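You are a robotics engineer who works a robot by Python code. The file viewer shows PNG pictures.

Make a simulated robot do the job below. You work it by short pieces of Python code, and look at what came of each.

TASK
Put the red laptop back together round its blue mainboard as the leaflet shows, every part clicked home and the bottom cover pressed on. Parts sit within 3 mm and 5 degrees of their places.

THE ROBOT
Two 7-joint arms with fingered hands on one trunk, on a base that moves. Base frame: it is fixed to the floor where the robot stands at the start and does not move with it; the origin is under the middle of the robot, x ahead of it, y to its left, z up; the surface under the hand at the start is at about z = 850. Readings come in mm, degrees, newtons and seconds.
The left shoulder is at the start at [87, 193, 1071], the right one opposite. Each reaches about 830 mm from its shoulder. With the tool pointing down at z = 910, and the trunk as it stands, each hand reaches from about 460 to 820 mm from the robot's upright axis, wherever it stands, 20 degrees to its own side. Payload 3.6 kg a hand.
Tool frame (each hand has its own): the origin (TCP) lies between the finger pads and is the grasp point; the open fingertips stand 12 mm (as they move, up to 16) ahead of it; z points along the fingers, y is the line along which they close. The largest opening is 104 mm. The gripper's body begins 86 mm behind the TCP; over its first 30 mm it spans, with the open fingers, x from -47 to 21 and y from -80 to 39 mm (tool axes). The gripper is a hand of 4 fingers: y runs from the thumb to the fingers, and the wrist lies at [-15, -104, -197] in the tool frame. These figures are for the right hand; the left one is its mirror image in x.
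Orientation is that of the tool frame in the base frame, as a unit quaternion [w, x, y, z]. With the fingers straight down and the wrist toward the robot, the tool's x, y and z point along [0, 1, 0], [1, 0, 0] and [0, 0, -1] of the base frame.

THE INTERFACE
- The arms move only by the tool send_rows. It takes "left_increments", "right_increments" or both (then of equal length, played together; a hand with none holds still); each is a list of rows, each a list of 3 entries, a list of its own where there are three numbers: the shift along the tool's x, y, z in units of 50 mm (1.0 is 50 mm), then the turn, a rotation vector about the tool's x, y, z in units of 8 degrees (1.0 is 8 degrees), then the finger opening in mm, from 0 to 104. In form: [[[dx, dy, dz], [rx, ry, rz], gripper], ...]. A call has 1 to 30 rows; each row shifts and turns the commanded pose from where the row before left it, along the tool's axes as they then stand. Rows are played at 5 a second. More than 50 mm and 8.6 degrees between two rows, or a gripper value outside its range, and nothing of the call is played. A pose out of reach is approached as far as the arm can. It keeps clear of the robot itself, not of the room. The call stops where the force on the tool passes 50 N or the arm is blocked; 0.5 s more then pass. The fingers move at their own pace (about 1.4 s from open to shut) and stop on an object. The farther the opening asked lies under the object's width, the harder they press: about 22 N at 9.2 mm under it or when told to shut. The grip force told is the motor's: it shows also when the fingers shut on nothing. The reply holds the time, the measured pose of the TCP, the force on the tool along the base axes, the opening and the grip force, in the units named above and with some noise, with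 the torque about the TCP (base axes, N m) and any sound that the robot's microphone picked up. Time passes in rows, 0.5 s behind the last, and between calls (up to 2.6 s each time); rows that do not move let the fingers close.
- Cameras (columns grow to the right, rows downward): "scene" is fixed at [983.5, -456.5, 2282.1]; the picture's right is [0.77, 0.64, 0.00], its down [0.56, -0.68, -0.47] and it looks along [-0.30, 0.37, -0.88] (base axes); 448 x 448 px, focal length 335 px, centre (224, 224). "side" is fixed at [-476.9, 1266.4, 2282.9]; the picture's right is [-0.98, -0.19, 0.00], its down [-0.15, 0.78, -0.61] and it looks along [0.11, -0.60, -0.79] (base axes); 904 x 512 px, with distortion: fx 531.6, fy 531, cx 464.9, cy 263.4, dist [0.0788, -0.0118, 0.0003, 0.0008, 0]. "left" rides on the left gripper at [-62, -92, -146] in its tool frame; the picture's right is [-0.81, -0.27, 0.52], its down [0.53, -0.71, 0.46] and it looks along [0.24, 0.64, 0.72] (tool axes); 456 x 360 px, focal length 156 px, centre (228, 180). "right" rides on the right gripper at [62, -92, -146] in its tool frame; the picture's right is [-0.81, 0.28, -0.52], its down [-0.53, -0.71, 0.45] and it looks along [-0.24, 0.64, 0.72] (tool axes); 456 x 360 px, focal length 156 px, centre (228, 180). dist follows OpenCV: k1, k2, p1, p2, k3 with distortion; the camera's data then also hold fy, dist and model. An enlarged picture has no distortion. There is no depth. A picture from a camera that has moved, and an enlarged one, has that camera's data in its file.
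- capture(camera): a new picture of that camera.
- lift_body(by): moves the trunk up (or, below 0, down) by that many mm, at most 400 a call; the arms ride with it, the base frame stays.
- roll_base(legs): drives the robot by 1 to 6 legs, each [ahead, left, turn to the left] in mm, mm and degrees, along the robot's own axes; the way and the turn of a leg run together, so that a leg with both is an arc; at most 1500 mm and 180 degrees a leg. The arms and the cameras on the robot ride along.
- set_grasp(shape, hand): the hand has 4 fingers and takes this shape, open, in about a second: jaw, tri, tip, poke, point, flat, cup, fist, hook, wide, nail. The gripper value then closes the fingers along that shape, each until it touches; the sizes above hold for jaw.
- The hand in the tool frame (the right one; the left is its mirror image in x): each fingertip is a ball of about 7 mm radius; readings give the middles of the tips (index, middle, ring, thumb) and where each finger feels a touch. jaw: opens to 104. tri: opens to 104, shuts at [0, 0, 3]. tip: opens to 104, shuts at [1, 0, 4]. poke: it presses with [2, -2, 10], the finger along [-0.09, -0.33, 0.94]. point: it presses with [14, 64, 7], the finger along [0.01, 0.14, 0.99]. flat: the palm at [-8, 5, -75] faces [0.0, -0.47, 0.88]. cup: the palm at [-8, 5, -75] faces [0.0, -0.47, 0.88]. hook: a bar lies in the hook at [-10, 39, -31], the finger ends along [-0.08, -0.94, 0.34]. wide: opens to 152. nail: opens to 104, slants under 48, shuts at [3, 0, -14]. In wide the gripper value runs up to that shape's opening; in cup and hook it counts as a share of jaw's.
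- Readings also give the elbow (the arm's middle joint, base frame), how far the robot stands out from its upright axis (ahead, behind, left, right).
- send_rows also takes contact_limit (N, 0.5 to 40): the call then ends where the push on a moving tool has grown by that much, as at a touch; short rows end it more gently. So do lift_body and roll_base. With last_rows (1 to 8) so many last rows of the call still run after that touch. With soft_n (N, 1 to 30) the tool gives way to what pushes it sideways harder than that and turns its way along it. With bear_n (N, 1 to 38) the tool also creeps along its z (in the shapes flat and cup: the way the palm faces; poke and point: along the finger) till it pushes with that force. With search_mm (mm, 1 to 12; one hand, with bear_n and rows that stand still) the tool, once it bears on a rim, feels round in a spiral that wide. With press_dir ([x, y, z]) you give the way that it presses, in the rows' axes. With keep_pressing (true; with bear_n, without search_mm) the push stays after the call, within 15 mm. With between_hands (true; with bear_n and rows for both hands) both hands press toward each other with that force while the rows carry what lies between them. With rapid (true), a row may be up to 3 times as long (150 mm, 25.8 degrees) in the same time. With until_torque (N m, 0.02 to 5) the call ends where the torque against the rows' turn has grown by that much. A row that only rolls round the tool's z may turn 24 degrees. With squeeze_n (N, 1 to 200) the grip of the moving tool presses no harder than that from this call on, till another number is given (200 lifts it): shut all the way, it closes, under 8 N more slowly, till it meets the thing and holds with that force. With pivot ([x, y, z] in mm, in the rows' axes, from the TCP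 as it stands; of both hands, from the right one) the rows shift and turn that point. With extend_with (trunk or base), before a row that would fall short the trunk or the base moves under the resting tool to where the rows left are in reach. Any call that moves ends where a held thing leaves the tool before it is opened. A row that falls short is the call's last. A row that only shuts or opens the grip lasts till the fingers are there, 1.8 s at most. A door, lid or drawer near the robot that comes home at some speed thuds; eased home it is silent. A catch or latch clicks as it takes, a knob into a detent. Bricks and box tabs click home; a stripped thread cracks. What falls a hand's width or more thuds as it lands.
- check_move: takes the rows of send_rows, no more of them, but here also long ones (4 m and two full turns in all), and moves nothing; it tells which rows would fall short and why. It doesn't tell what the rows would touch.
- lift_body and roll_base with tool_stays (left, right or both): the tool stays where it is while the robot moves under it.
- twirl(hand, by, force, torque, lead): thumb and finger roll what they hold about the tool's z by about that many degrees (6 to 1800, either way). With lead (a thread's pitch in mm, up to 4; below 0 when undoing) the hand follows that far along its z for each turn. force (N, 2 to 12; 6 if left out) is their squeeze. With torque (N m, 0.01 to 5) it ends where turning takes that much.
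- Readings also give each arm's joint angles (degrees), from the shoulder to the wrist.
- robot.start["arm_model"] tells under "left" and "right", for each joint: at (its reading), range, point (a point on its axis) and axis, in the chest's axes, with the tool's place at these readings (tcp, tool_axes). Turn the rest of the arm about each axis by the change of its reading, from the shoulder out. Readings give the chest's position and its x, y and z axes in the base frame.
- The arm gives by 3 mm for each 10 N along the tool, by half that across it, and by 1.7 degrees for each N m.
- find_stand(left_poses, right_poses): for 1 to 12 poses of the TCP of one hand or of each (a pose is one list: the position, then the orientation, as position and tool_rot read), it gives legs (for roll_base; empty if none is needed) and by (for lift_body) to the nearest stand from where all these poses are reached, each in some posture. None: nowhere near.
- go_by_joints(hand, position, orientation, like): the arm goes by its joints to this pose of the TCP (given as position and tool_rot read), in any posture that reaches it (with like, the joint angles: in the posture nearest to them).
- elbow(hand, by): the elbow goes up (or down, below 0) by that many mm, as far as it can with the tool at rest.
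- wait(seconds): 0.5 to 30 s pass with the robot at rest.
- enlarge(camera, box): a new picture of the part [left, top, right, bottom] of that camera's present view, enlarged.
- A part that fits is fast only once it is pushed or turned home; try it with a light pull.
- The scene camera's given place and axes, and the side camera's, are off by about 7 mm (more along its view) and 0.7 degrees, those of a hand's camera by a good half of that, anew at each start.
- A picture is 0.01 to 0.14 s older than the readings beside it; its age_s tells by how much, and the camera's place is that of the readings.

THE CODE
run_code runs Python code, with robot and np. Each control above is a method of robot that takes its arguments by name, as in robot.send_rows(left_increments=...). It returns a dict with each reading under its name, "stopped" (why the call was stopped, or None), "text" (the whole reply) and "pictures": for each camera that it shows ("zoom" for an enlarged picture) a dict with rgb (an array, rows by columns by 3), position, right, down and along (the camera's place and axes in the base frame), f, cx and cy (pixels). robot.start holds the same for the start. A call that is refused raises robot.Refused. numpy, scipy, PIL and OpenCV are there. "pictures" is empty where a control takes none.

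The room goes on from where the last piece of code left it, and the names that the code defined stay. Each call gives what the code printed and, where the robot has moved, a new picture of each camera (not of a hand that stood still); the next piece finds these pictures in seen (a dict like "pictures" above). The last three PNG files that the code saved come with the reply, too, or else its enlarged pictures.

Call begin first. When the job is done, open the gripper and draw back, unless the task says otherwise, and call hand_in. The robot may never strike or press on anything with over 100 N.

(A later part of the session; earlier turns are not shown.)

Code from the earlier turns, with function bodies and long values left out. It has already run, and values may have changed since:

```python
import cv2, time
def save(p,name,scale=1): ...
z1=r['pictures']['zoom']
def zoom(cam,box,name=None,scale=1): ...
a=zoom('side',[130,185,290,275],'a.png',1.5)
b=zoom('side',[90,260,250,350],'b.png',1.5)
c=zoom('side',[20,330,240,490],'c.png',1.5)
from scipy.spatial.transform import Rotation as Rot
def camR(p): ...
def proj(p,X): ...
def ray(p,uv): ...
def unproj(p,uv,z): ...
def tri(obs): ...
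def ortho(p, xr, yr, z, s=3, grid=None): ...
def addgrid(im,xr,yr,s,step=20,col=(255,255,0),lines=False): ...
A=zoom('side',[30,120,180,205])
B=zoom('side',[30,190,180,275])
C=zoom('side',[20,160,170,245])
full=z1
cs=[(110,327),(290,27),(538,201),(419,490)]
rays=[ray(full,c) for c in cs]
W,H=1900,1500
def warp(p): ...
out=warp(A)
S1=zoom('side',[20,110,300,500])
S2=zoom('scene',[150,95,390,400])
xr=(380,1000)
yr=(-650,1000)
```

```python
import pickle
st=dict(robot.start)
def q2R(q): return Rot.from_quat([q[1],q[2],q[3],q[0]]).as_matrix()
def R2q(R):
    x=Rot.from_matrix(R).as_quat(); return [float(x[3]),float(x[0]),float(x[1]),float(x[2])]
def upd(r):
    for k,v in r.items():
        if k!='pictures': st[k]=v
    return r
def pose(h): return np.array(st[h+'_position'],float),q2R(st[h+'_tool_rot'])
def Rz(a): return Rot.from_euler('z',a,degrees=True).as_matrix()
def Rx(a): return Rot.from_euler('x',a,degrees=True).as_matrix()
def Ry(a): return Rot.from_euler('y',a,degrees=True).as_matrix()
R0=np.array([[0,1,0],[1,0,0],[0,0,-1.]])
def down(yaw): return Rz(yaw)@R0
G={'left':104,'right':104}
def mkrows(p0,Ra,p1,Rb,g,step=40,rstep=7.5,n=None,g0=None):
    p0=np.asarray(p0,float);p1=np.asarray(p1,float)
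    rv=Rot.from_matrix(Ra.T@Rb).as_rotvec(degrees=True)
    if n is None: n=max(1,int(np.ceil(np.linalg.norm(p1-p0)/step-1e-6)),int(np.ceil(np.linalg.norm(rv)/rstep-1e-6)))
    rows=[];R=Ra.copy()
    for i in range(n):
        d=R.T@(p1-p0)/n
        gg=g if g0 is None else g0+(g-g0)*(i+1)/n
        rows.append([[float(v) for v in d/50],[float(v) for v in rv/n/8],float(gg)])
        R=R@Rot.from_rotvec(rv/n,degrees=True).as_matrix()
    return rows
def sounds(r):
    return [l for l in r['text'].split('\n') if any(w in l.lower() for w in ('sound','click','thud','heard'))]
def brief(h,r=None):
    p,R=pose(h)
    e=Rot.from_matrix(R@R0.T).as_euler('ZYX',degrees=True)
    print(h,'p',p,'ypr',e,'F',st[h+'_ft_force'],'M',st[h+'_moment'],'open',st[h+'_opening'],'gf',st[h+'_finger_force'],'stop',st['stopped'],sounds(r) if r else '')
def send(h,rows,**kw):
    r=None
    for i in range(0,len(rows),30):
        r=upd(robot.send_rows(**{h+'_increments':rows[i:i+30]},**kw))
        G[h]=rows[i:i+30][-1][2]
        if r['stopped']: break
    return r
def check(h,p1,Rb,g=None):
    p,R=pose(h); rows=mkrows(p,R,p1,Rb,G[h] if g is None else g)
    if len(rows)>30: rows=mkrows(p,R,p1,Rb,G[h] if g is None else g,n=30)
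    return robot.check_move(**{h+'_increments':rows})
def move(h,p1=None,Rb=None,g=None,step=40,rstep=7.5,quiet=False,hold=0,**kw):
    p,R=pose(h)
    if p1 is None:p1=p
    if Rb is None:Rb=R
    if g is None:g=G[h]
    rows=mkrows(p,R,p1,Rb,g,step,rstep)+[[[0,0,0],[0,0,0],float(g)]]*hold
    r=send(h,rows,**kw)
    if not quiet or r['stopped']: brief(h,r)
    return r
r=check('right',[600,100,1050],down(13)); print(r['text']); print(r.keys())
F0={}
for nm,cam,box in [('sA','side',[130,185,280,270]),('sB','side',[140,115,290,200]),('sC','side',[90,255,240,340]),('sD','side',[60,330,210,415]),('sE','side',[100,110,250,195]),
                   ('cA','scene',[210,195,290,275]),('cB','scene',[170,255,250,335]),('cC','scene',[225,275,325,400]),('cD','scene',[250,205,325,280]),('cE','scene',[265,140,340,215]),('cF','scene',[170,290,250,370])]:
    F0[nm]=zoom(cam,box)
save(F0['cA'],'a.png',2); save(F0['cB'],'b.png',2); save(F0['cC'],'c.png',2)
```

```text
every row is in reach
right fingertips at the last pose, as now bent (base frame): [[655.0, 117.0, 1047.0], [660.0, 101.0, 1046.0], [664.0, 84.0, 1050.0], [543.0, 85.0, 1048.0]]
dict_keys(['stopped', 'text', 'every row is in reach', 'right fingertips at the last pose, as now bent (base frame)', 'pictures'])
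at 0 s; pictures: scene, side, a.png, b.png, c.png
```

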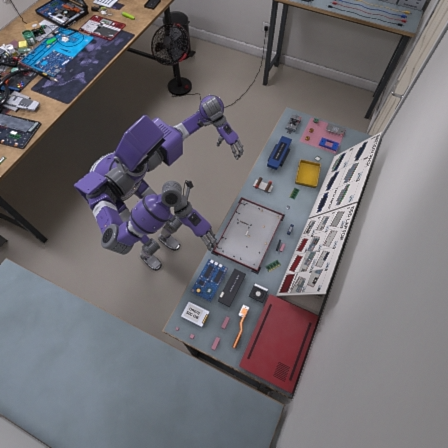

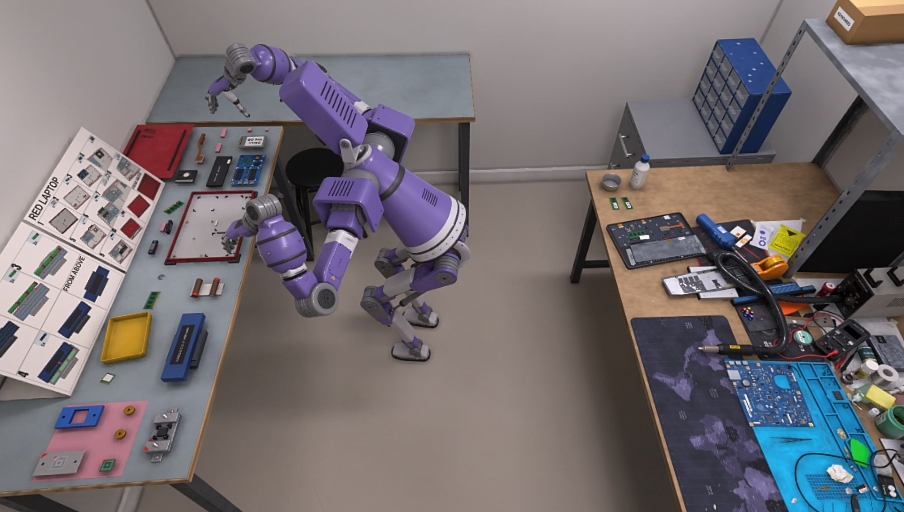

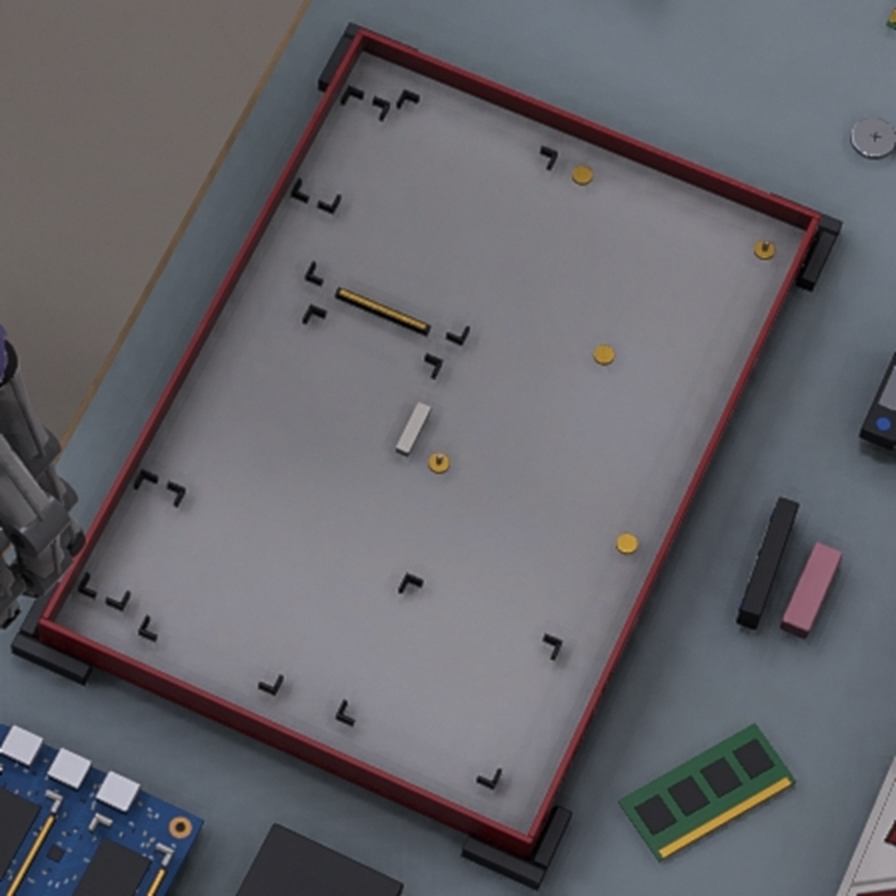

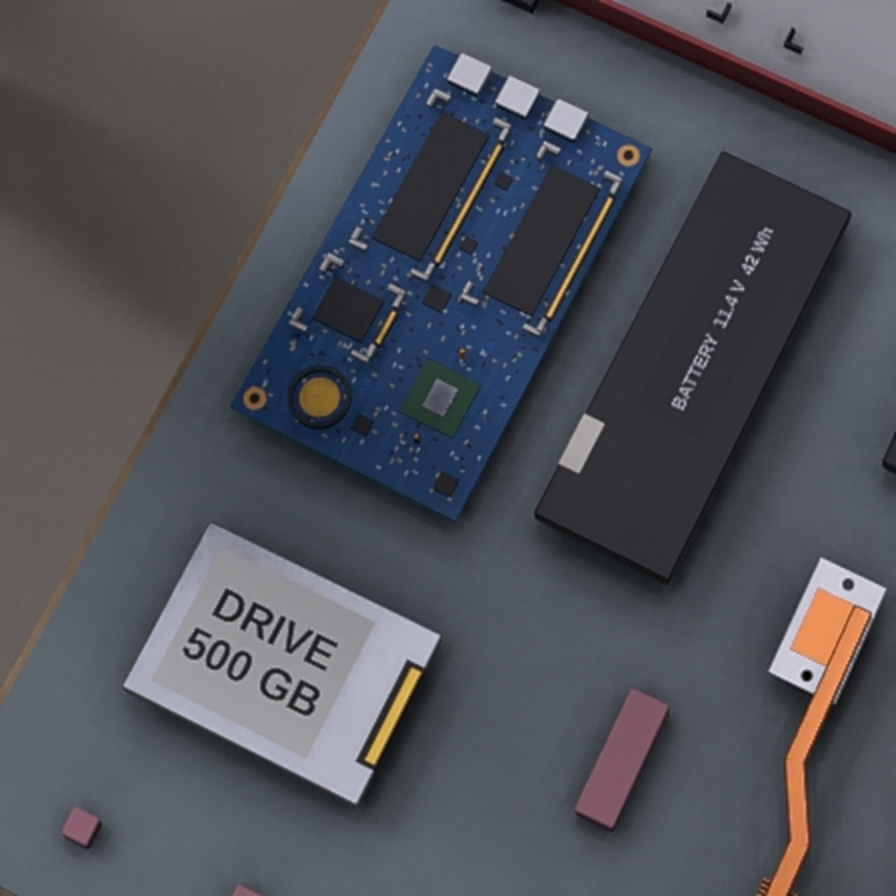

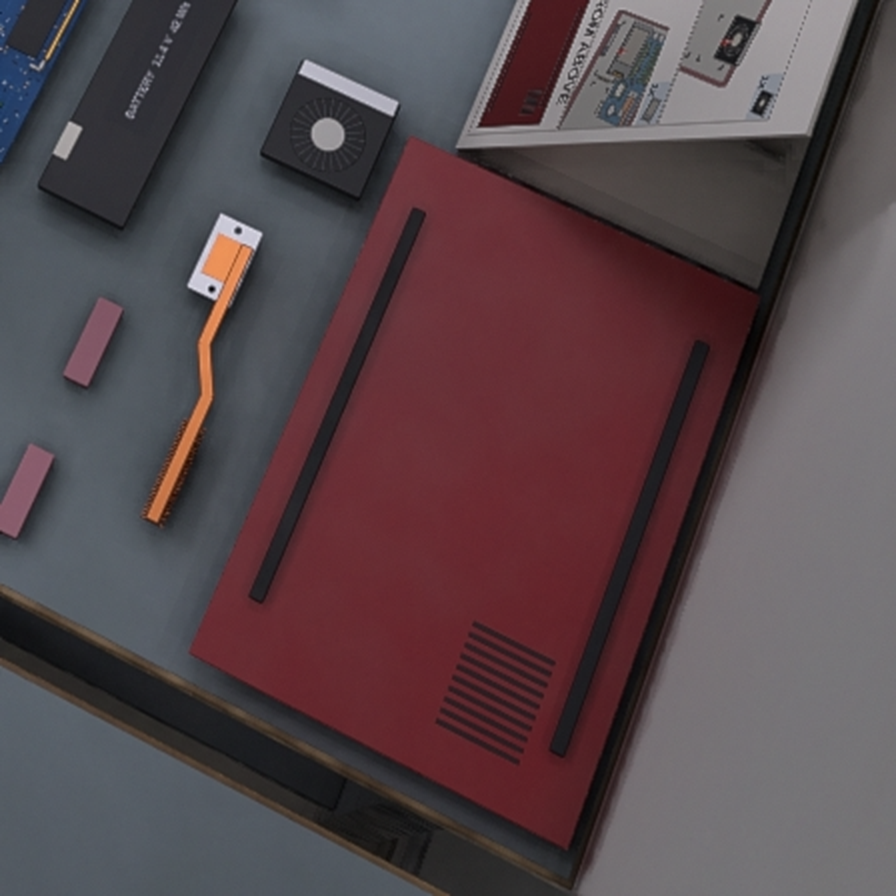

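```python
def camnow(h):
    return robot.capture(camera=h)['pictures'][h]
def look(h,pts,margin=4,minw=76):
    """enlarge round the given 3D points; the picture keeps the tool pose"""
    p=camnow(h); uv=proj(p,np.array(pts,float).reshape(-1,3))
    lo=uv.min(0)-margin;hi=uv.max(0)+margin
    Hh,Ww=p['rgb'].shape[:2]
    c=(lo+hi)/2; w=max(hi[0]-lo[0],(hi[1]-lo[1])*Ww/Hh,minw); w=min(w,Ww); hh=w*Hh/Ww
    c[0]=np.clip(c[0],w/2,Ww-w/2);c[1]=np.clip(c[1],hh/2,Hh-hh/2)
    r=robot.enlarge(camera=h,box=[int(round(c[0]-w/2)),int(round(c[1]-hh/2)),int(round(c[0]+w/2)),int(round(c[1]+hh/2))])
    z=dict(r['pictures']['zoom']); z['cam']=h
    return z,r
r=move('right',[560,-60,1030],down(13))
print(r['text'])
z,rr=look('right',[[560,-40,865],[660,-30,865],[690,-190,865],[595,-215,865]])
print(rr.keys()); print({k:v for k,v in z.items() if k!='rgb'})
save(z,'a.png',2)
```

```text
right p [ 559.5  -62.3 1027.1] ypr [12.82  0.    0.  ] F [-0.4, 0.6, -0.3] M [0.01, 0.03, 0.01] open 103.4 gf 0.0 stop None []
time: 1.3
left_position: [337.5, 365.4, 1045.8]
left_tool_rot: [0.001, 0.708, 0.706, -0.001]
left_ft_force: [-0.6, -0.9, -0.5]
left_moment: [0.0, -0.01, 0.01]
left_opening: 103.5
left_finger_force: 0.0
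left_shape: jaw
left_fingertips: [[-5.6, 57.7, 3.1], [10.9, 58.5, 3.4], [28.7, 60.0, 0.6], [-0.5, -58.9, 3.2]]
left_joint angles: [25.9, 76.4, 62.5, 132.8, 94.1, -108.4, 32.3]
left_elbow: [92.6, 503.3, 1021.5]
right_position: [559.5, -62.3, 1027.1]
right_tool_rot: [0.0, 0.624, 0.782, 0.0]
right_ft_force: [-0.4, 0.6, -0.3]
right_moment: [0.01, 0.03, 0.01]
right_opening: 103.4
right_finger_force: 0.0
right_shape: jaw
right_fingertips: [[6.1, 57.8, 2.2], [-10.8, 58.6, 3.2], [-28.4, 59.1, -0.2], [-0.2, -59.3, 2.3]]
right_joint angles: [130.6, 34.2, -69.3, 104.2, -109.8, 91.2, -126.2]
right_elbow: [357.8, -344.9, 1111.3]
right joints allow a turn about the tool's z of: [130.0, -30.0]
trunk travel left (down, up): [-300.0, 236.0]
robot x, y, heading: [-0.2, -0.8, -0.0]
stands out: [638.0, 284.0, 570.0, 416.0]
chest position: [69.4, 0.4, 1082.3]
chest axes: [[0.8268, 0.0, -0.5625], [0.0, 1.0, 0.0], [0.5625, 0.0, 0.8268]]
dict_keys(['stopped', 'text', '4.26 times; it has an f, cx and cy of its own', 'pictures'])
{'position': array([ 455.4,  -23. , 1175. ]), 'right': array([ 0.45, -0.73,  0.52]), 'down': array([-0.58, -0.68, -0.46]), 'along': array([ 0.68, -0.09, -0.72]), 'f': 663.4, 'cx': 285.5, 'cy': -33.1, 'age_s': 0.031, 'cam': 'right'}
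at 1 s; pictures: scene, right, side, a.png
```

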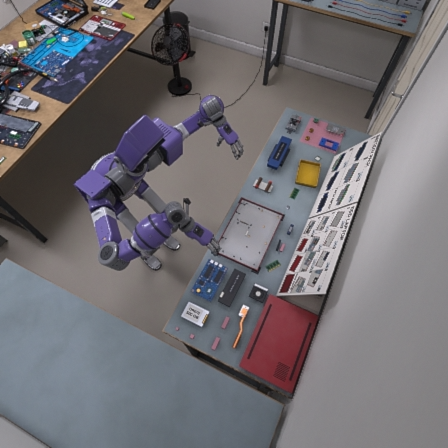

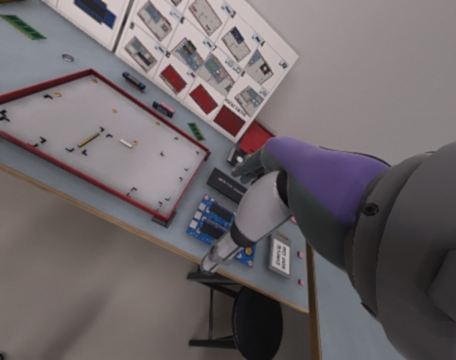

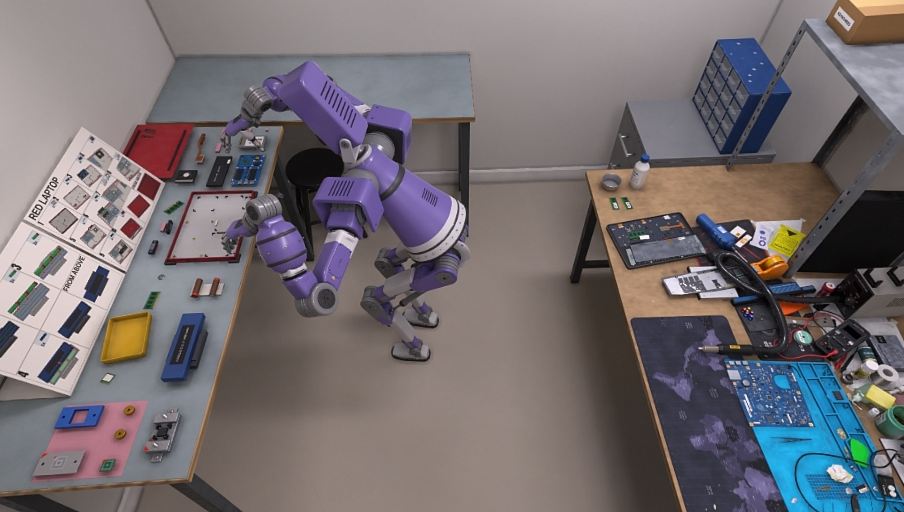

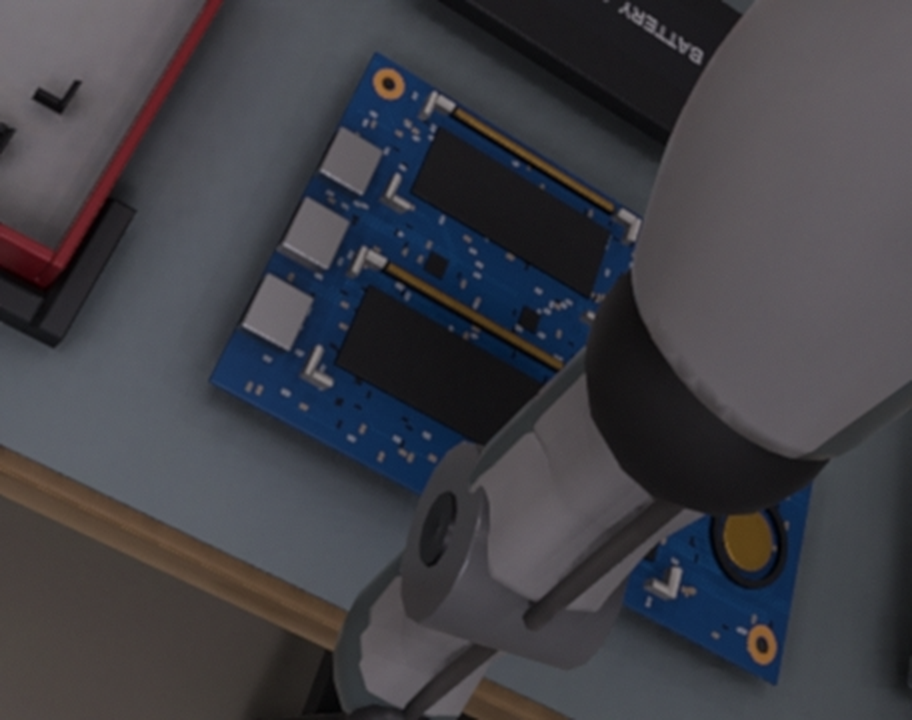

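```python
def settle(t=0.5):
    return upd(robot.wait(seconds=t))
settle(); brief('right')
t0=time.time()
z,_=look('right',[[470,310,858],[690,360,858],[760,50,858],[545,0,858]])
print(time.time()-t0)
xr=(440,860);yr=(-60,440)
save(addgrid(ortho(z,xr,yr,856,2.5),xr,yr,2.5,20),'a.png')
```

```text
right p [ 559.7  -62.3 1027.6] ypr [12.91 -0.16 -0.02] F [0.0, 0.4, -0.2] M [0.03, -0.07, 0.0] open 103.4 gf 0.1 stop None 
1.4321703910827637
at 2 s; pictures: scene, side, a.png
```

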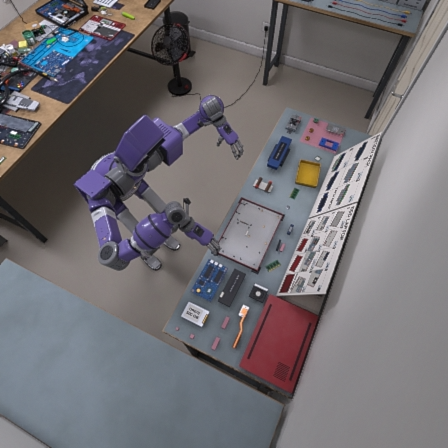

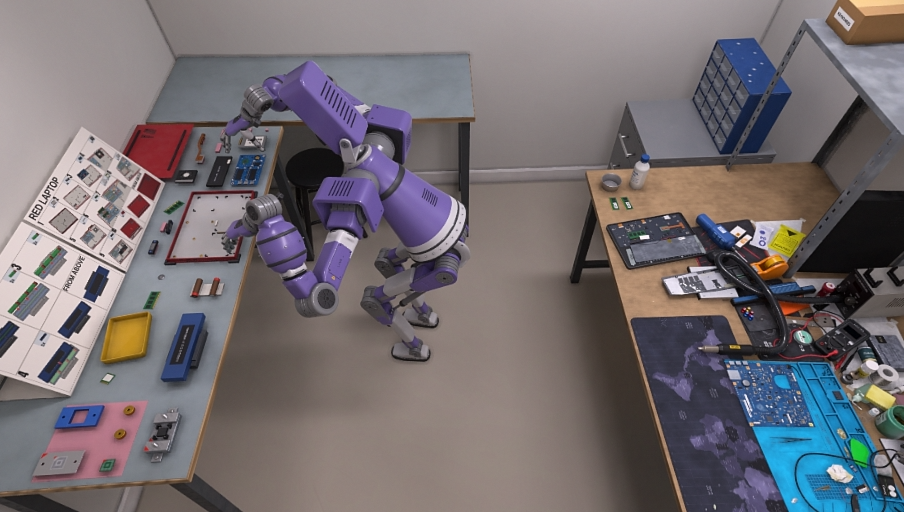

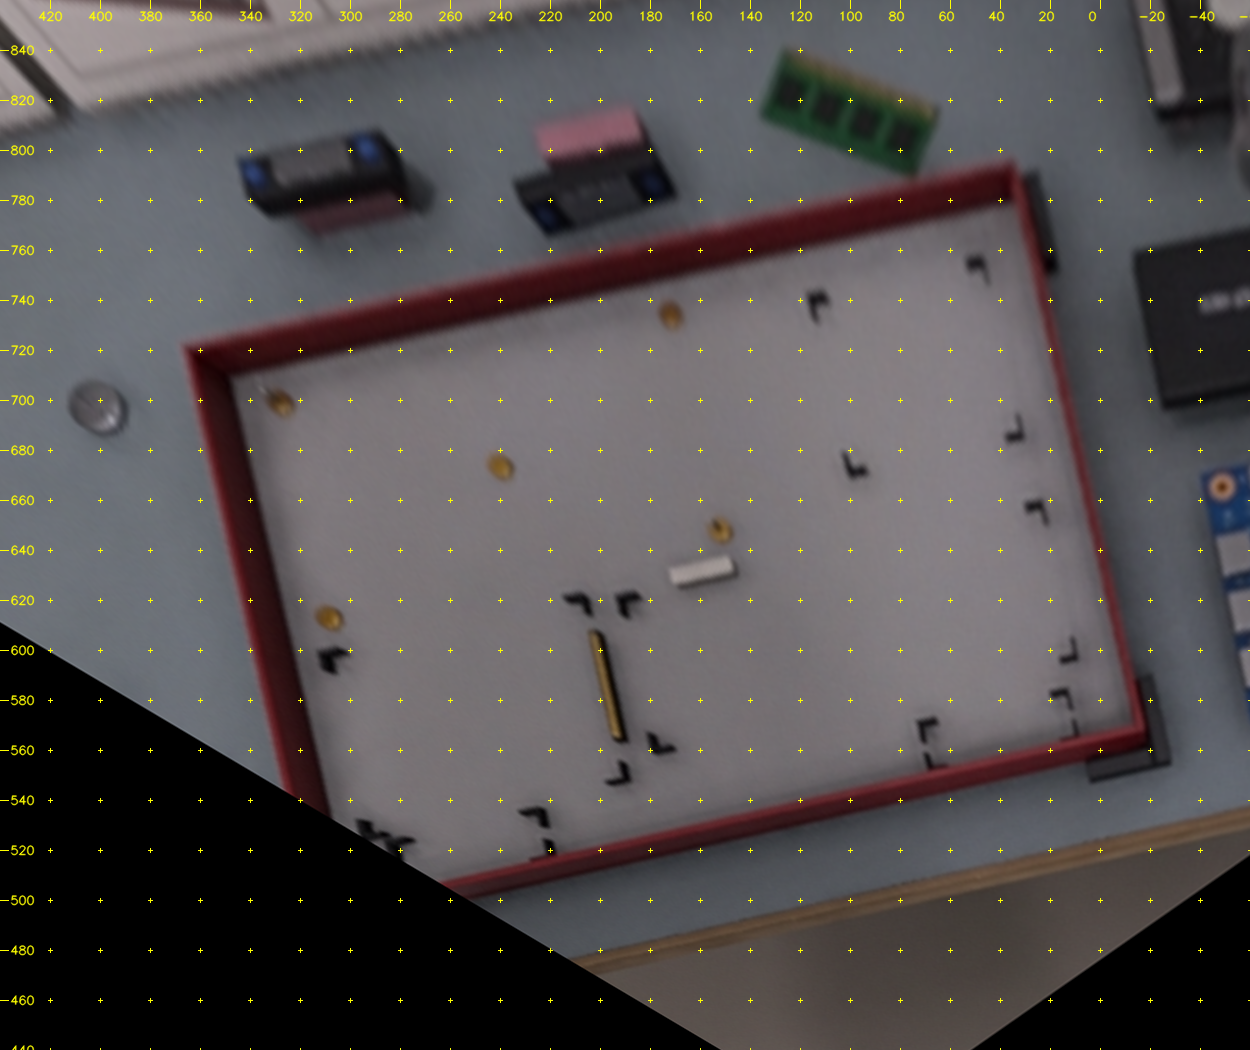

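```python
LM={'B':[734,171,856],'C':[673,239,856],'D':[613,308,856],'A':[699,327,856],'E':[648,151,856]}
zb,_=look('right',[[560,-40,865],[660,-30,865],[690,-190,865],[595,-215,865]])
def gold_centroid(p,X,rad=11,s=6):
    xr=(X[0]-rad,X[0]+rad);yr=(X[1]-rad,X[1]+rad)
    im=ortho(p,xr,yr,X[2],s).astype(float)
    im=cv2.GaussianBlur(im,(0,0),1.0)
    g=(im[...,0]+im[...,1])/2-im[...,2]
    g[im[...,1]<0.55*im[...,0]]=0
    mx=g.max()
    if mx<22: return None,im
    bg=np.median(g)
    m=(g>(mx+bg)/2*0.9).astype(np.uint8)
    cs,_=cv2.findContours(m,cv2.RETR_EXTERNAL,cv2.CHAIN_APPROX_NONE)
    c=max(cs,key=cv2.contourArea); hull=cv2.convexHull(c); M=cv2.moments(hull)
    if M['m00']<1: return None,im
    u,v=M['m10']/M['m00'],M['m01']/M['m00']; d=2*np.sqrt(M['m00']/np.pi)/s
    if c.min()==0 or c.max()>=m.shape[0]-1: return None,im
    cv2.drawContours(im,[hull],-1,(0,255,0),1)
    P=np.array([xr[1]-(v+.5)/s,yr[1]-(u+.5)/s,X[2]])
    return (proj(p,P),P,d),im
def zoomat(h,p,X,w=76):
    uv=proj(p,X);Hh,Ww=p['rgb'].shape[:2]; hh=w*Hh/Ww
    if not(4<uv[0]<Ww-4 and 4<uv[1]<Hh-4) or (np.array(X)-p['position'])@np.array(p['along'])<10: return None
    c=[np.clip(uv[0],w/2,Ww-w/2),np.clip(uv[1],hh/2,Hh-hh/2)]
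    z=dict(robot.enlarge(camera=h,box=[int(round(c[0]-w/2)),int(round(c[1]-hh/2)),int(round(c[0]+w/2)),int(round(c[1]+hh/2))])['pictures']['zoom']); z['cam']=h
    return z
OBS=[]; npose=0
def collect(h,names=None):
    global npose
    p=camnow(h); row=[]; npose+=1
    for k,X in LM.items():
        if names and k not in names: continue
        z=zoomat(h,p,X)
        if z is None: row.append(np.zeros((132,132,3))); continue
        o,im=gold_centroid(z,np.array(X,float)); row.append(im)
        if o is not None:
            OBS.append(dict(h=h,k=k,pose=npose,cam={a:b for a,b in z.items() if a!='rgb'},uv=o[0],P=o[1],d=o[2])); print(npose,k,o[1],round(o[2],1),end=' | ')
    print()
    return np.hstack(row)
rows=[collect('right')]
for pp,yaw in [([620,60,1000],13),([640,100,950],35),([600,150,980],60),([700,60,980],50),([560,80,950],0)]:
    move('right',pp,down(yaw),hold=2)
    rows.append(collect('right'))
save(np.vstack(rows).astype(np.uint8),'a.png')
for i in range(4):
    c=camnow('right'); print(c['position'],np.round(np.array(c['along'])*100,2))
```

```text
1 B [734.14 171.7  856.  ] 9.3 | 1 C [673.58 240.1  856.  ] 9.4 | 1 D [612.89 308.39 856.  ] 9.5 | 1 A [698.94 327.95 856.  ] 9.3 | 1 E [647.93 152.05 856.  ] 9.2 | 
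right p [ 619.2   60.2 1000.4] ypr [12.82  0.43 -0.2 ] F [0.4, 0.6, -0.2] M [-0.02, 0.0, -0.04] open 103.4 gf 0.2 stop None []
2 B [733.21 170.48 856.  ] 9.2 | 2 C [672.51 239.01 856.  ] 9.3 | 2 D [611.71 307.59 856.  ] 9.4 | 2 A [698.1  327.24 856.  ] 9.3 | 2 E [646.88 150.96 856.  ] 9.2 | 
right p [641.4 101.2 951.6] ypr [35.08 -0.57 -0.09] F [0.0, -0.7, -0.2] M [-0.03, 0.03, -0.04] open 103.4 gf 0.0 stop None []
3 B [731.94 168.96 856.  ] 9.3 | 3 C [671.12 237.6  856.  ] 9.3 | 3 D [610.18 306.23 856.  ] 9.5 | 3 A [696.61 325.86 856.  ] 9.3 | 3 E [645.54 149.36 856.  ] 9.2 | 
right p [609.1 136.3 972. ] ypr [54.    0.14  0.07] F [-0.3, 0.1, -0.2] M [-0.03, -0.01, -0.01] open 103.4 gf 0.1 stop None []
4 C [671.77 237.48 856.  ] 9.3 | 4 D [610.9  306.16 856.  ] 9.4 | 4 A [697.21 325.63 856.  ] 9.2 | 4 E [646.19 149.31 856.  ] 9.3 | 
right p [612.1 134.7 973.1] ypr [53.42  0.14  0.07] F [-0.6, 0.4, -0.8] M [0.03, 0.05, 0.01] open 103.4 gf 0.1 stop None []
5 B [727.76 170.59 856.  ] 2.3 | 5 C [670.86 236.92 856.  ] 9.3 | 5 D [610.3  305.65 856.  ] 9.4 | 5 A [696.51 324.9  856.  ] 9.2 | 5 E [645.07 148.93 856.  ] 9.2 | 
right p [560.   79.5 946.8] ypr [-0.24  0.16  0.32] F [0.5, 0.8, 0.4] M [-0.01, -0.01, -0.02] open 103.4 gf 0.1 stop None []
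6 B [734.09 167.28 856.  ] 9.3 | 6 C [673.15 235.77 856.  ] 9.4 | 6 D [612.12 304.28 856.  ] 9.4 | 6 A [698.57 324.06 856.  ] 9.4 | 6 E [647.48 147.59 856.  ] 9.2 | 
[ 468.   138.9 1094.6] [ 64.3  -23.94 -72.75]
[ 468.   138.9 1094.6] [ 64.3  -23.94 -72.75]
[ 468.   138.9 1094.6] [ 64.3  -23.94 -72.75]
[ 468.   138.9 1094.6] [ 64.3  -23.94 -72.75]
at 8 s; pictures: scene, right, side, a.png
```

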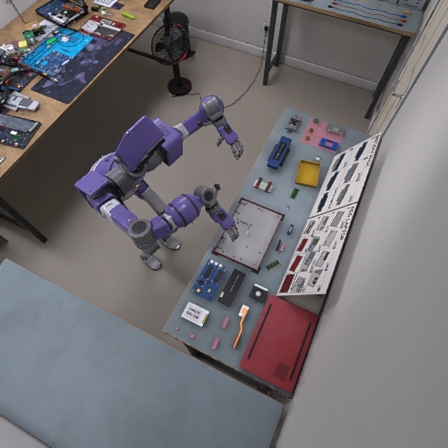

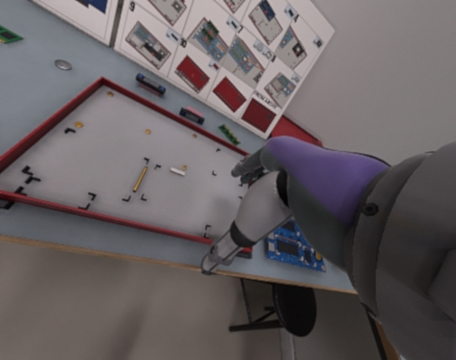

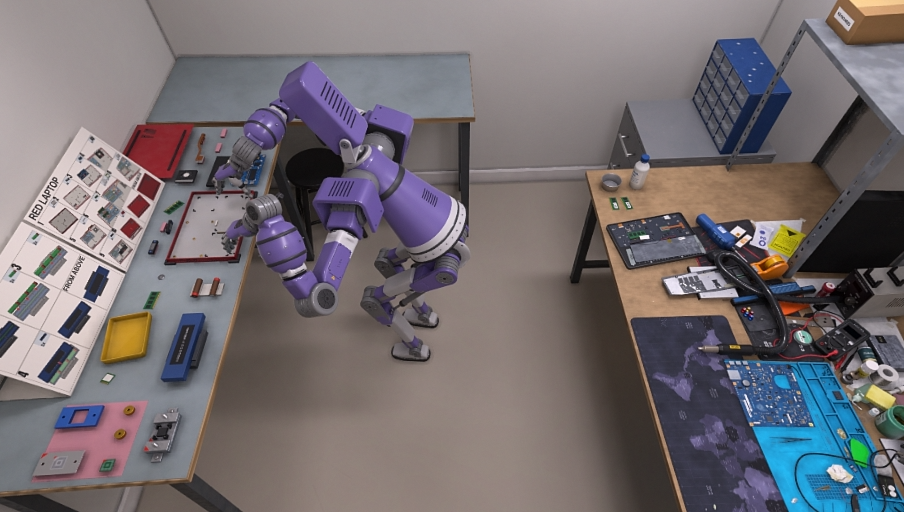

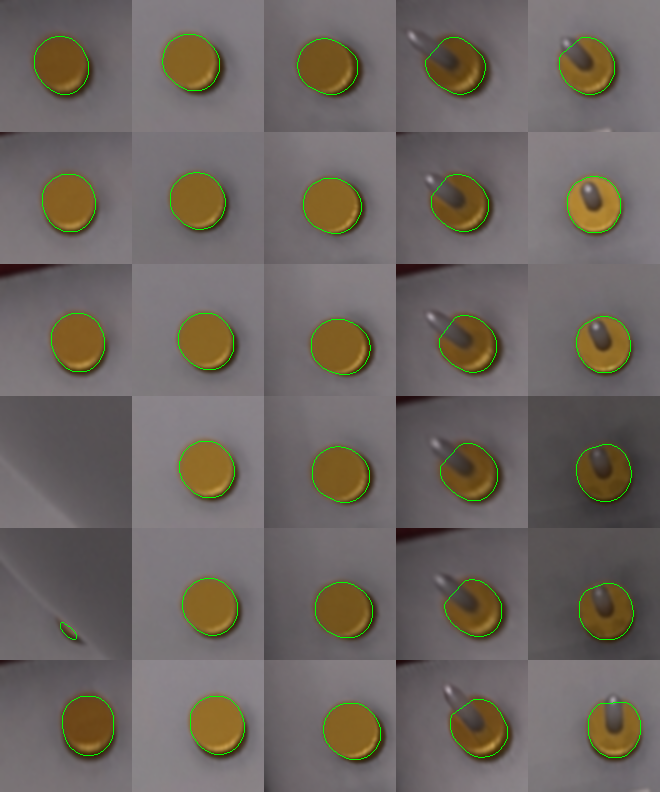

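```python
STD=('time:','left_','right_','trunk travel','robot x','stands out','chest ')
def extra(r): return [l for l in r['text'].split('\n') if not l.startswith(STD)]
def brief(h,r=None):
    p,R=pose(h)
    e=Rot.from_matrix(R@R0.T).as_euler('ZYX',degrees=True)
    print(h[0].upper(),'p',p,'ypr',np.round(e,1),'F',st[h+'_ft_force'],'M',st[h+'_moment'],'open',st[h+'_opening'],'gf',st[h+'_finger_force'],'stop',st['stopped'],[l.replace("joints allow a turn about the tool's z of","turn") for l in extra(r)] if r else '')
print(st['right_joint angles'])
rows=[]
for pp,R in [([560,40,1000],down(-20)),([650,0,1060],down(0)@Rx(15)),([680,60,1010],down(20)@Rx(-15)),([620,100,980],down(20)@Ry(20)),([620,100,980],down(20)@Ry(-20)),([690,130,940],down(30)),([640,180,930],down(25))]:
    c=check('right',pp,R); print(c['text'].split('\n')[0])
    move('right',pp,R,hold=2); print(st['right_joint angles'])
    rows.append(collect('right'))
save(np.vstack(rows).astype(np.uint8),'a.png')
```

```text
[138.2, 10.2, -92.7, 93.1, -113.0, 84.6, -95.1]
every row is in reach
R p [ 560.    38.8 1002.3] ypr [-20.   -0.2  -0.1] F [0.1, -0.7, -0.2] M [-0.01, -0.04, -0.03] open 103.4 gf 0.0 stop None ['right turn: [70.0, -70.0]']
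[144.2, 9.7, -90.8, 89.8, -107.5, 98.4, -83.5]
7 B [733.37 168.39 856.  ] 9.2 | 7 C [672.71 236.57 856.  ] 9.3 | 7 A [697.91 324.11 856.  ] 9.3 | 7 E [647.32 148.92 856.  ] 9.1 | 
every row is in reach
R p [ 649.7    0.6 1059.2] ypr [ 0.3 15.   0.1] F [0.7, 0.2, -0.1] M [0.0, 0.0, -0.04] open 103.4 gf 0.1 stop None ['right turn: [20.0, -30.0]']
[144.1, 2.4, -84.1, 42.1, -95.5, 92.1, -140.7]
8 B [730.03 169.01 856.  ] 9.1 | 8 C [669.87 236.78 856.  ] 9.1 | 8 D [609.82 304.36 856.  ] 9.2 | 8 A [695.1  323.63 856.  ] 9.0 | 8 E [644.61 149.8  856.  ] 9.0 | 
every row is in reach
R p [ 681.3   58.8 1008.9] ypr [ 19.8 -14.9  -0. ] F [0.2, -1.2, -0.5] M [-0.02, -0.01, -0.02] open 103.4 gf 0.1 stop None ['right turn: [80.0, -20.0]']
[135.9, 15.5, -88.1, 78.1, -118.5, 60.7, -128.4]
9 B [730.62 169.23 856.  ] 9.3 | 9 C [669.95 237.66 856.  ] 9.3 | 9 D [609.21 306.06 856.  ] 9.4 | 9 A [695.33 325.63 856.  ] 9.3 | 9 E [644.54 149.69 856.  ] 9.1 | 
every row is in reach
R p [620.3 100.6 982. ] ypr [20.1 -0.1 20. ] F [-0.8, 0.0, 0.6] M [0.01, -0.03, -0.01] open 103.4 gf 0.1 stop None ['right turn: [80.0, -20.0]']
[129.8, 15.4, -80.9, 77.1, -100.4, 62.2, -129.0]
10 B [731.46 168.9  856.  ] 9.2 | 10 C [670.9  237.44 856.  ] 9.3 | 10 D [610.17 306.01 856.  ] 9.4 | 10 A [696.36 325.42 856.  ] 9.3 | 10 E [645.37 149.44 856.  ] 9.2 | 
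every row is in reach
R p [618.7  99.7 979.6] ypr [ 20.1  -0.1 -20.2] F [-0.3, 0.2, 0.8] M [-0.04, -0.03, -0.02] open 103.4 gf 0.0 stop None ['right turn: [40.0, -30.0]']
[140.5, -2.6, -94.1, 69.5, -113.7, 81.9, -132.5]
11 B [732.56 168.25 856.  ] 9.3 | 11 C [671.69 236.68 856.  ] 9.3 | 11 D [610.76 305.1  856.  ] 9.3 | 11 A [697.2  324.89 856.  ] 9.3 | 11 E [645.94 148.7  856.  ] 9.1 | 
every row is in reach
R p [690.  129.1 938.7] ypr [29.7  0.2  0. ] F [0.0, -0.1, -0.7] M [0.04, 0.01, -0.01] open 103.5 gf 0.0 stop None ['right turn: [30.0, 0.0]']
[129.4, -7.2, -84.2, 39.5, -102.2, 62.1, -160.5]
12 B [730.64 168.04 856.  ] 9.3 | 12 C [669.73 236.89 856.  ] 9.3 | 12 D [608.66 305.87 856.  ] 9.3 | 12 A [695.37 325.39 856.  ] 9.3 | 12 E [644.09 148.51 856.  ] 9.1 | 
every row is in reach
R p [640.2 180.9 929.3] ypr [25.2  0.1  0.2] F [-0.3, 0.3, 0.5] M [-0.02, 0.01, 0.0] open 103.5 gf 0.0 stop None ['right turn: [30.0, -20.0]']
[130.5, -8.8, -88.6, 52.3, -108.5, 64.6, -139.4]
13 B [732.14 167.95 856.  ] 6.7 | 13 C [671.96 235.01 856.  ] 9.3 | 13 D [610.98 303.96 856.  ] 9.3 | 13 A [697.67 323.43 856.  ] 9.3 | 13 E [647.28 149.26 856.  ] 5.0 |
at 18 s; pictures: scene, right, side, a.png
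```

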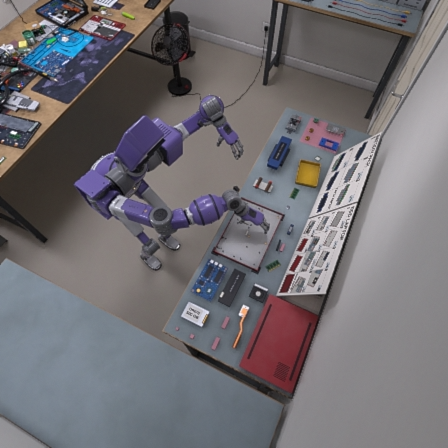

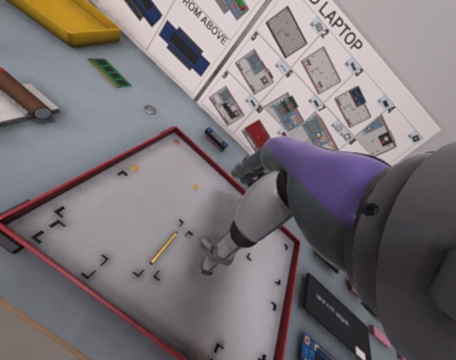

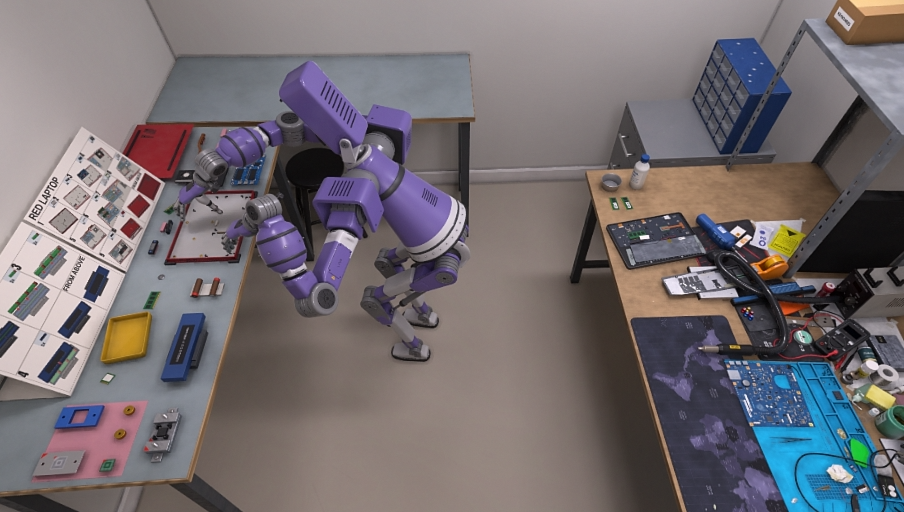

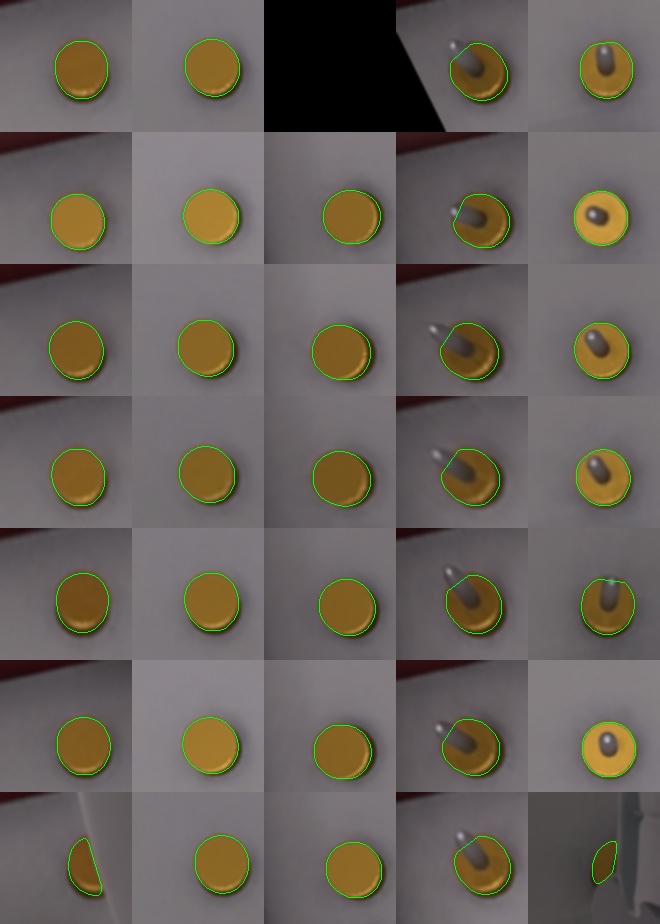

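```python
from scipy.optimize import least_squares
CAL={'right':np.zeros(6),'left':np.zeros(6),'scene':np.zeros(6),'side':np.zeros(6)}
def corr(p,d=None,cam=None):
    if d is None: d=CAL[cam or p['cam']]
    R=camR(p); q=dict(p)
    q['position']=np.asarray(p['position'],float)+d[:3]@R
    R2=Rot.from_rotvec(d[3:6],degrees=True).as_matrix()@R
    q['right'],q['down'],q['along']=R2
    return q
def bundle(hands=('right',),verbose=True):
    obs=[o for o in OBS if o['h'] in hands and o['d']>0.9*np.median([a['d'] for a in OBS if a['k']==o['k']]) and o['d']<1.1*np.median([a['d'] for a in OBS if a['k']==o['k']])]
    ks=sorted({o['k'] for o in obs}); ps=sorted({o['pose'] for o in obs})
    def unpack(x):
        c={h:x[6*i:6*i+6] for i,h in enumerate(hands)}; n=6*len(hands)
        L={k:x[n+3*i:n+3*i+3] for i,k in enumerate(ks)}; n+=3*len(ks)
        N={p:x[n+6*i:n+6*i+6] for i,p in enumerate(ps)}
        return c,L,N
    def res(x,raw=False):
        c,L,N=unpack(x); out=[]
        for o in obs:
            q=corr(o['cam'],c[o['h']]+N[o['pose']]); d=np.linalg.norm(L[o['k']]-q['position'])
            e=(proj(q,L[o['k']])-o['uv'])*d/q['f']*((L[o['k']]-q['position'])@q['along']/d)**1.5
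            out+=list(e/(0.2 if o['k'] in 'AE' else 0.08))
        if raw: return np.array(out)
        for p in ps: out+=list(N[p][:3]/0.15)+list(N[p][3:]/0.04)
        for h in hands: out+=list(c[h][:3]/4)+list(c[h][3:]/0.4)
        return np.array(out)
    x0=np.concatenate([CAL[h] for h in hands]+[np.array(LM[k],float) for k in ks]+[np.zeros(6*len(ps))])
    s=least_squares(res,x0,loss='soft_l1',f_scale=2); c,L,N=unpack(s.x)
    cov=np.linalg.inv(s.jac.T@s.jac); sd=np.sqrt(np.diag(cov))
    if verbose:
        print('rms',np.sqrt(np.mean(res(s.x,True)**2)),'n',len(obs))
        for i,h in enumerate(hands): print(h,c[h],'+-',sd[6*i:6*i+6])
        for i,k in enumerate(ks): print(k,L[k],sd[6*len(hands)+3*i:][:3])
        print('pose noise rms',np.sqrt(np.mean(np.array(list(N.values()))**2,0)))
    return c,L,N
c,L,N=bundle()
for p in N: print(p,N[p])
```

```text
code10:23: RuntimeWarning: invalid value encountered in scalar power
  e=(proj(q,L[o['k']])-o['uv'])*d/q['f']*((L[o['k']]-q['position'])@q['along']/d)**1.5
rms 0.4772562857482746 n 60
right [-0.28  1.24  2.65  0.11  0.12  0.16] +- [0.43 0.44 0.43 0.07 0.06 0.06]
A [691.67 318.11 860.2 ] [0.47 0.48 0.67]
B [726.47 166.28 860.05] [0.36 0.36 0.56]
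C [667.22 232.69 860.25] [0.33 0.33 0.55]
D [608.01 299.11 860.33] [0.34 0.35 0.6 ]
E [642.77 147.2  859.95] [0.32 0.29 0.6 ]
pose noise rms [0.1  0.15 0.08 0.06 0.04 0.04]
1 [-0.14 -0.03  0.04  0.    0.03  0.02]
2 [ 0.08  0.35  0.04  0.17 -0.04  0.11]
3 [ 0.01 -0.06 -0.06 -0.02  0.01 -0.03]
4 [-0.12  0.07 -0.01  0.03  0.04 -0.01]
5 [ 0.07 -0.07  0.01 -0.03 -0.02  0.02]
6 [-0.07 -0.32 -0.06 -0.08  0.03 -0.07]
7 [ 0.11  0.05 -0.01  0.02 -0.03 -0.  ]
8 [ 0.18 -0.07 -0.18 -0.05  0.02 -0.02]
9 [-0.12 -0.1   0.06 -0.02  0.01 -0.03]
10 [ 0.09  0.02  0.12  0.01 -0.09  0.  ]
11 [ 0.08 -0.    0.03  0.01 -0.02 -0.01]
12 [-0.07  0.02  0.13  0.   -0.    0.02]
13 [-0.1   0.18 -0.11  0.04  0.04  0.03]
at 18 s; pictures: none, as the robot has not moved
```

```python
CAL['right']=c['right'].copy()
for k in L: LM[k]=L[k].copy()
YAW=12.88
RT=Rz(YAW); OT=np.array([*LM['C'][:2],0.])
def T2B(X): return np.asarray(X,float)@RT.T+OT
def B2T(X): return (np.asarray(X,float)-OT)@RT
def dn(yaw=0): return down(YAW+yaw)
for k in LM: print(k,B2T(LM[k]))
for nm in F0: F0[nm]=dict(F0[nm]); F0[nm]['cam']='side' if nm[0]=='s' else 'scene'
def fitfixed(cam,pics,off):
    obs=[]
    for p in pics:
        for k,X in LM.items():
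            o,im=gold_centroid(p,np.array(X)+off,rad=16)
            if o is not None and 7<o[2]<12: obs.append((p,X,o[0]))
    def res(d):
        out=[]
        for p,X,uv in obs:
            q=corr(p,d); out+=list((proj(q,X)-uv)*np.linalg.norm(X-q['position'])/q['f']/0.25)
        return np.array(out+list(d[:3]/np.array([7,7,12]))+list(d[3:]/0.6))
    s=least_squares(res,np.zeros(6)); print(cam,len(obs),s.x,np.round(s.fun[:-6]*0.25,2)); CAL[cam]=s.x
fitfixed('scene',[F0['cA']],np.array([-16,12,0]))
fitfixed('side',[F0['sA']],np.array([-6,20,0]))
def orthoT(p,xr,yr,z,s=3,c=True):
    q=corr(p) if c else p
    H=int(round((xr[1]-xr[0])*s));W=int(round((yr[1]-yr[0])*s))
    xs=xr[1]-(np.arange(H)+.5)/s; ys=yr[1]-(np.arange(W)+.5)/s
    X=T2B(np.stack(np.broadcast_arrays(xs[:,None],ys[None,:],float(z)),-1))
    uv=proj(q,X).astype(np.float32)-0.5
    return cv2.remap(p['rgb'],uv[...,0],uv[...,1],cv2.INTER_CUBIC)
def zoomf(cam,box):
    p=dict(zoom(cam,box)); p['cam']=cam; return p
a=zoomf('side',[240,110,480,380]); save(a,'a.png')
b=zoomf('scene',[100,200,300,400]); save(b,'b.png',2)
```

```text
B [ 42.95 -77.94 860.05]
C [  0.     0.   860.25]
D [-42.92  77.95 860.33]
A [ 42.88  77.83 860.2 ]
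E [-42.9  -77.89 859.95]
scene 5 [-2.94  2.98 -6.7   0.41 -0.24 -0.78] [-0.05  0.05 -0.04  0.03  0.08  0.07  0.04 -0.11 -0.03 -0.03]
side 5 [-4.8  -2.19  1.63 -0.21 -0.26 -0.39] [ 0.09  0.06  0.02  0.01 -0.1  -0.01  0.02  0.01 -0.03 -0.07]
at 18 s; pictures: a.png, b.png
```

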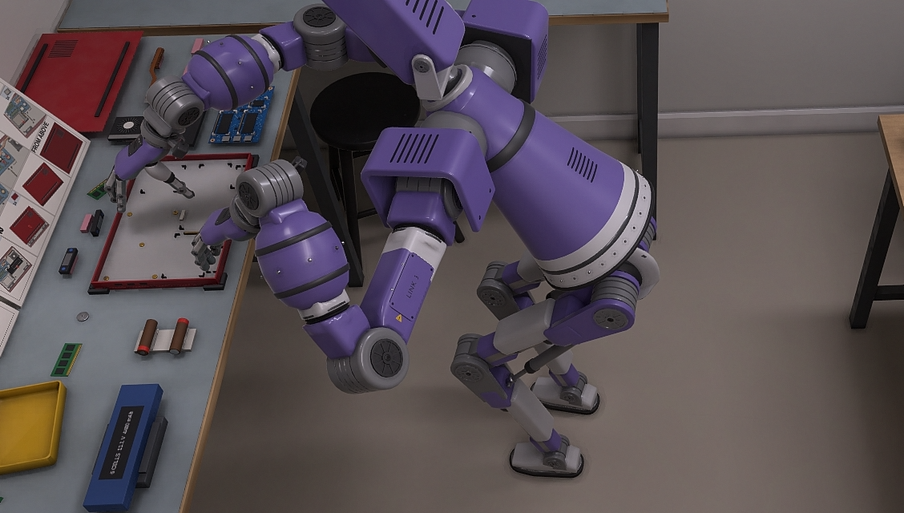

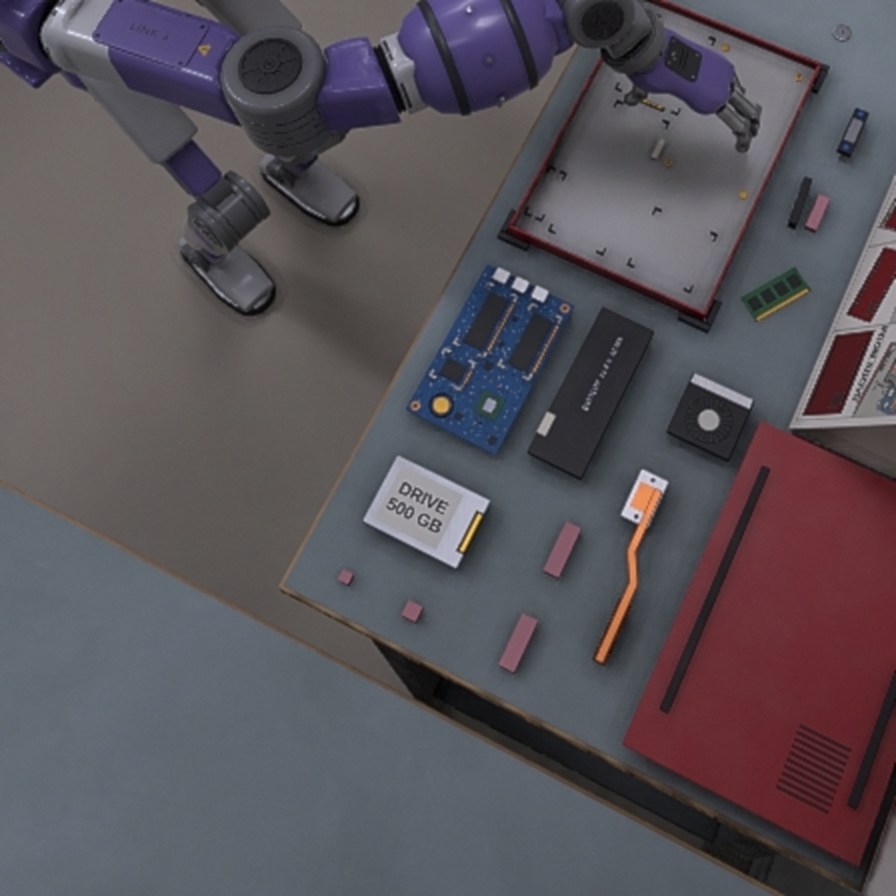

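```python
print('robot in T',B2T([0,0,0]))
xr=(-200,80);yr=(-260,120)
save(addgrid(orthoT(F0['cA'],xr,yr,860,4),xr,yr,4,10),'a.png')
xr=(-220,480);yr=(-720,-200)
save(addgrid(orthoT(b,xr,yr,865,2),xr,yr,2,20),'b.png')
```

```text
robot in T [-702.3  -78.1    0. ]
at 18 s; pictures: a.png, b.png
```

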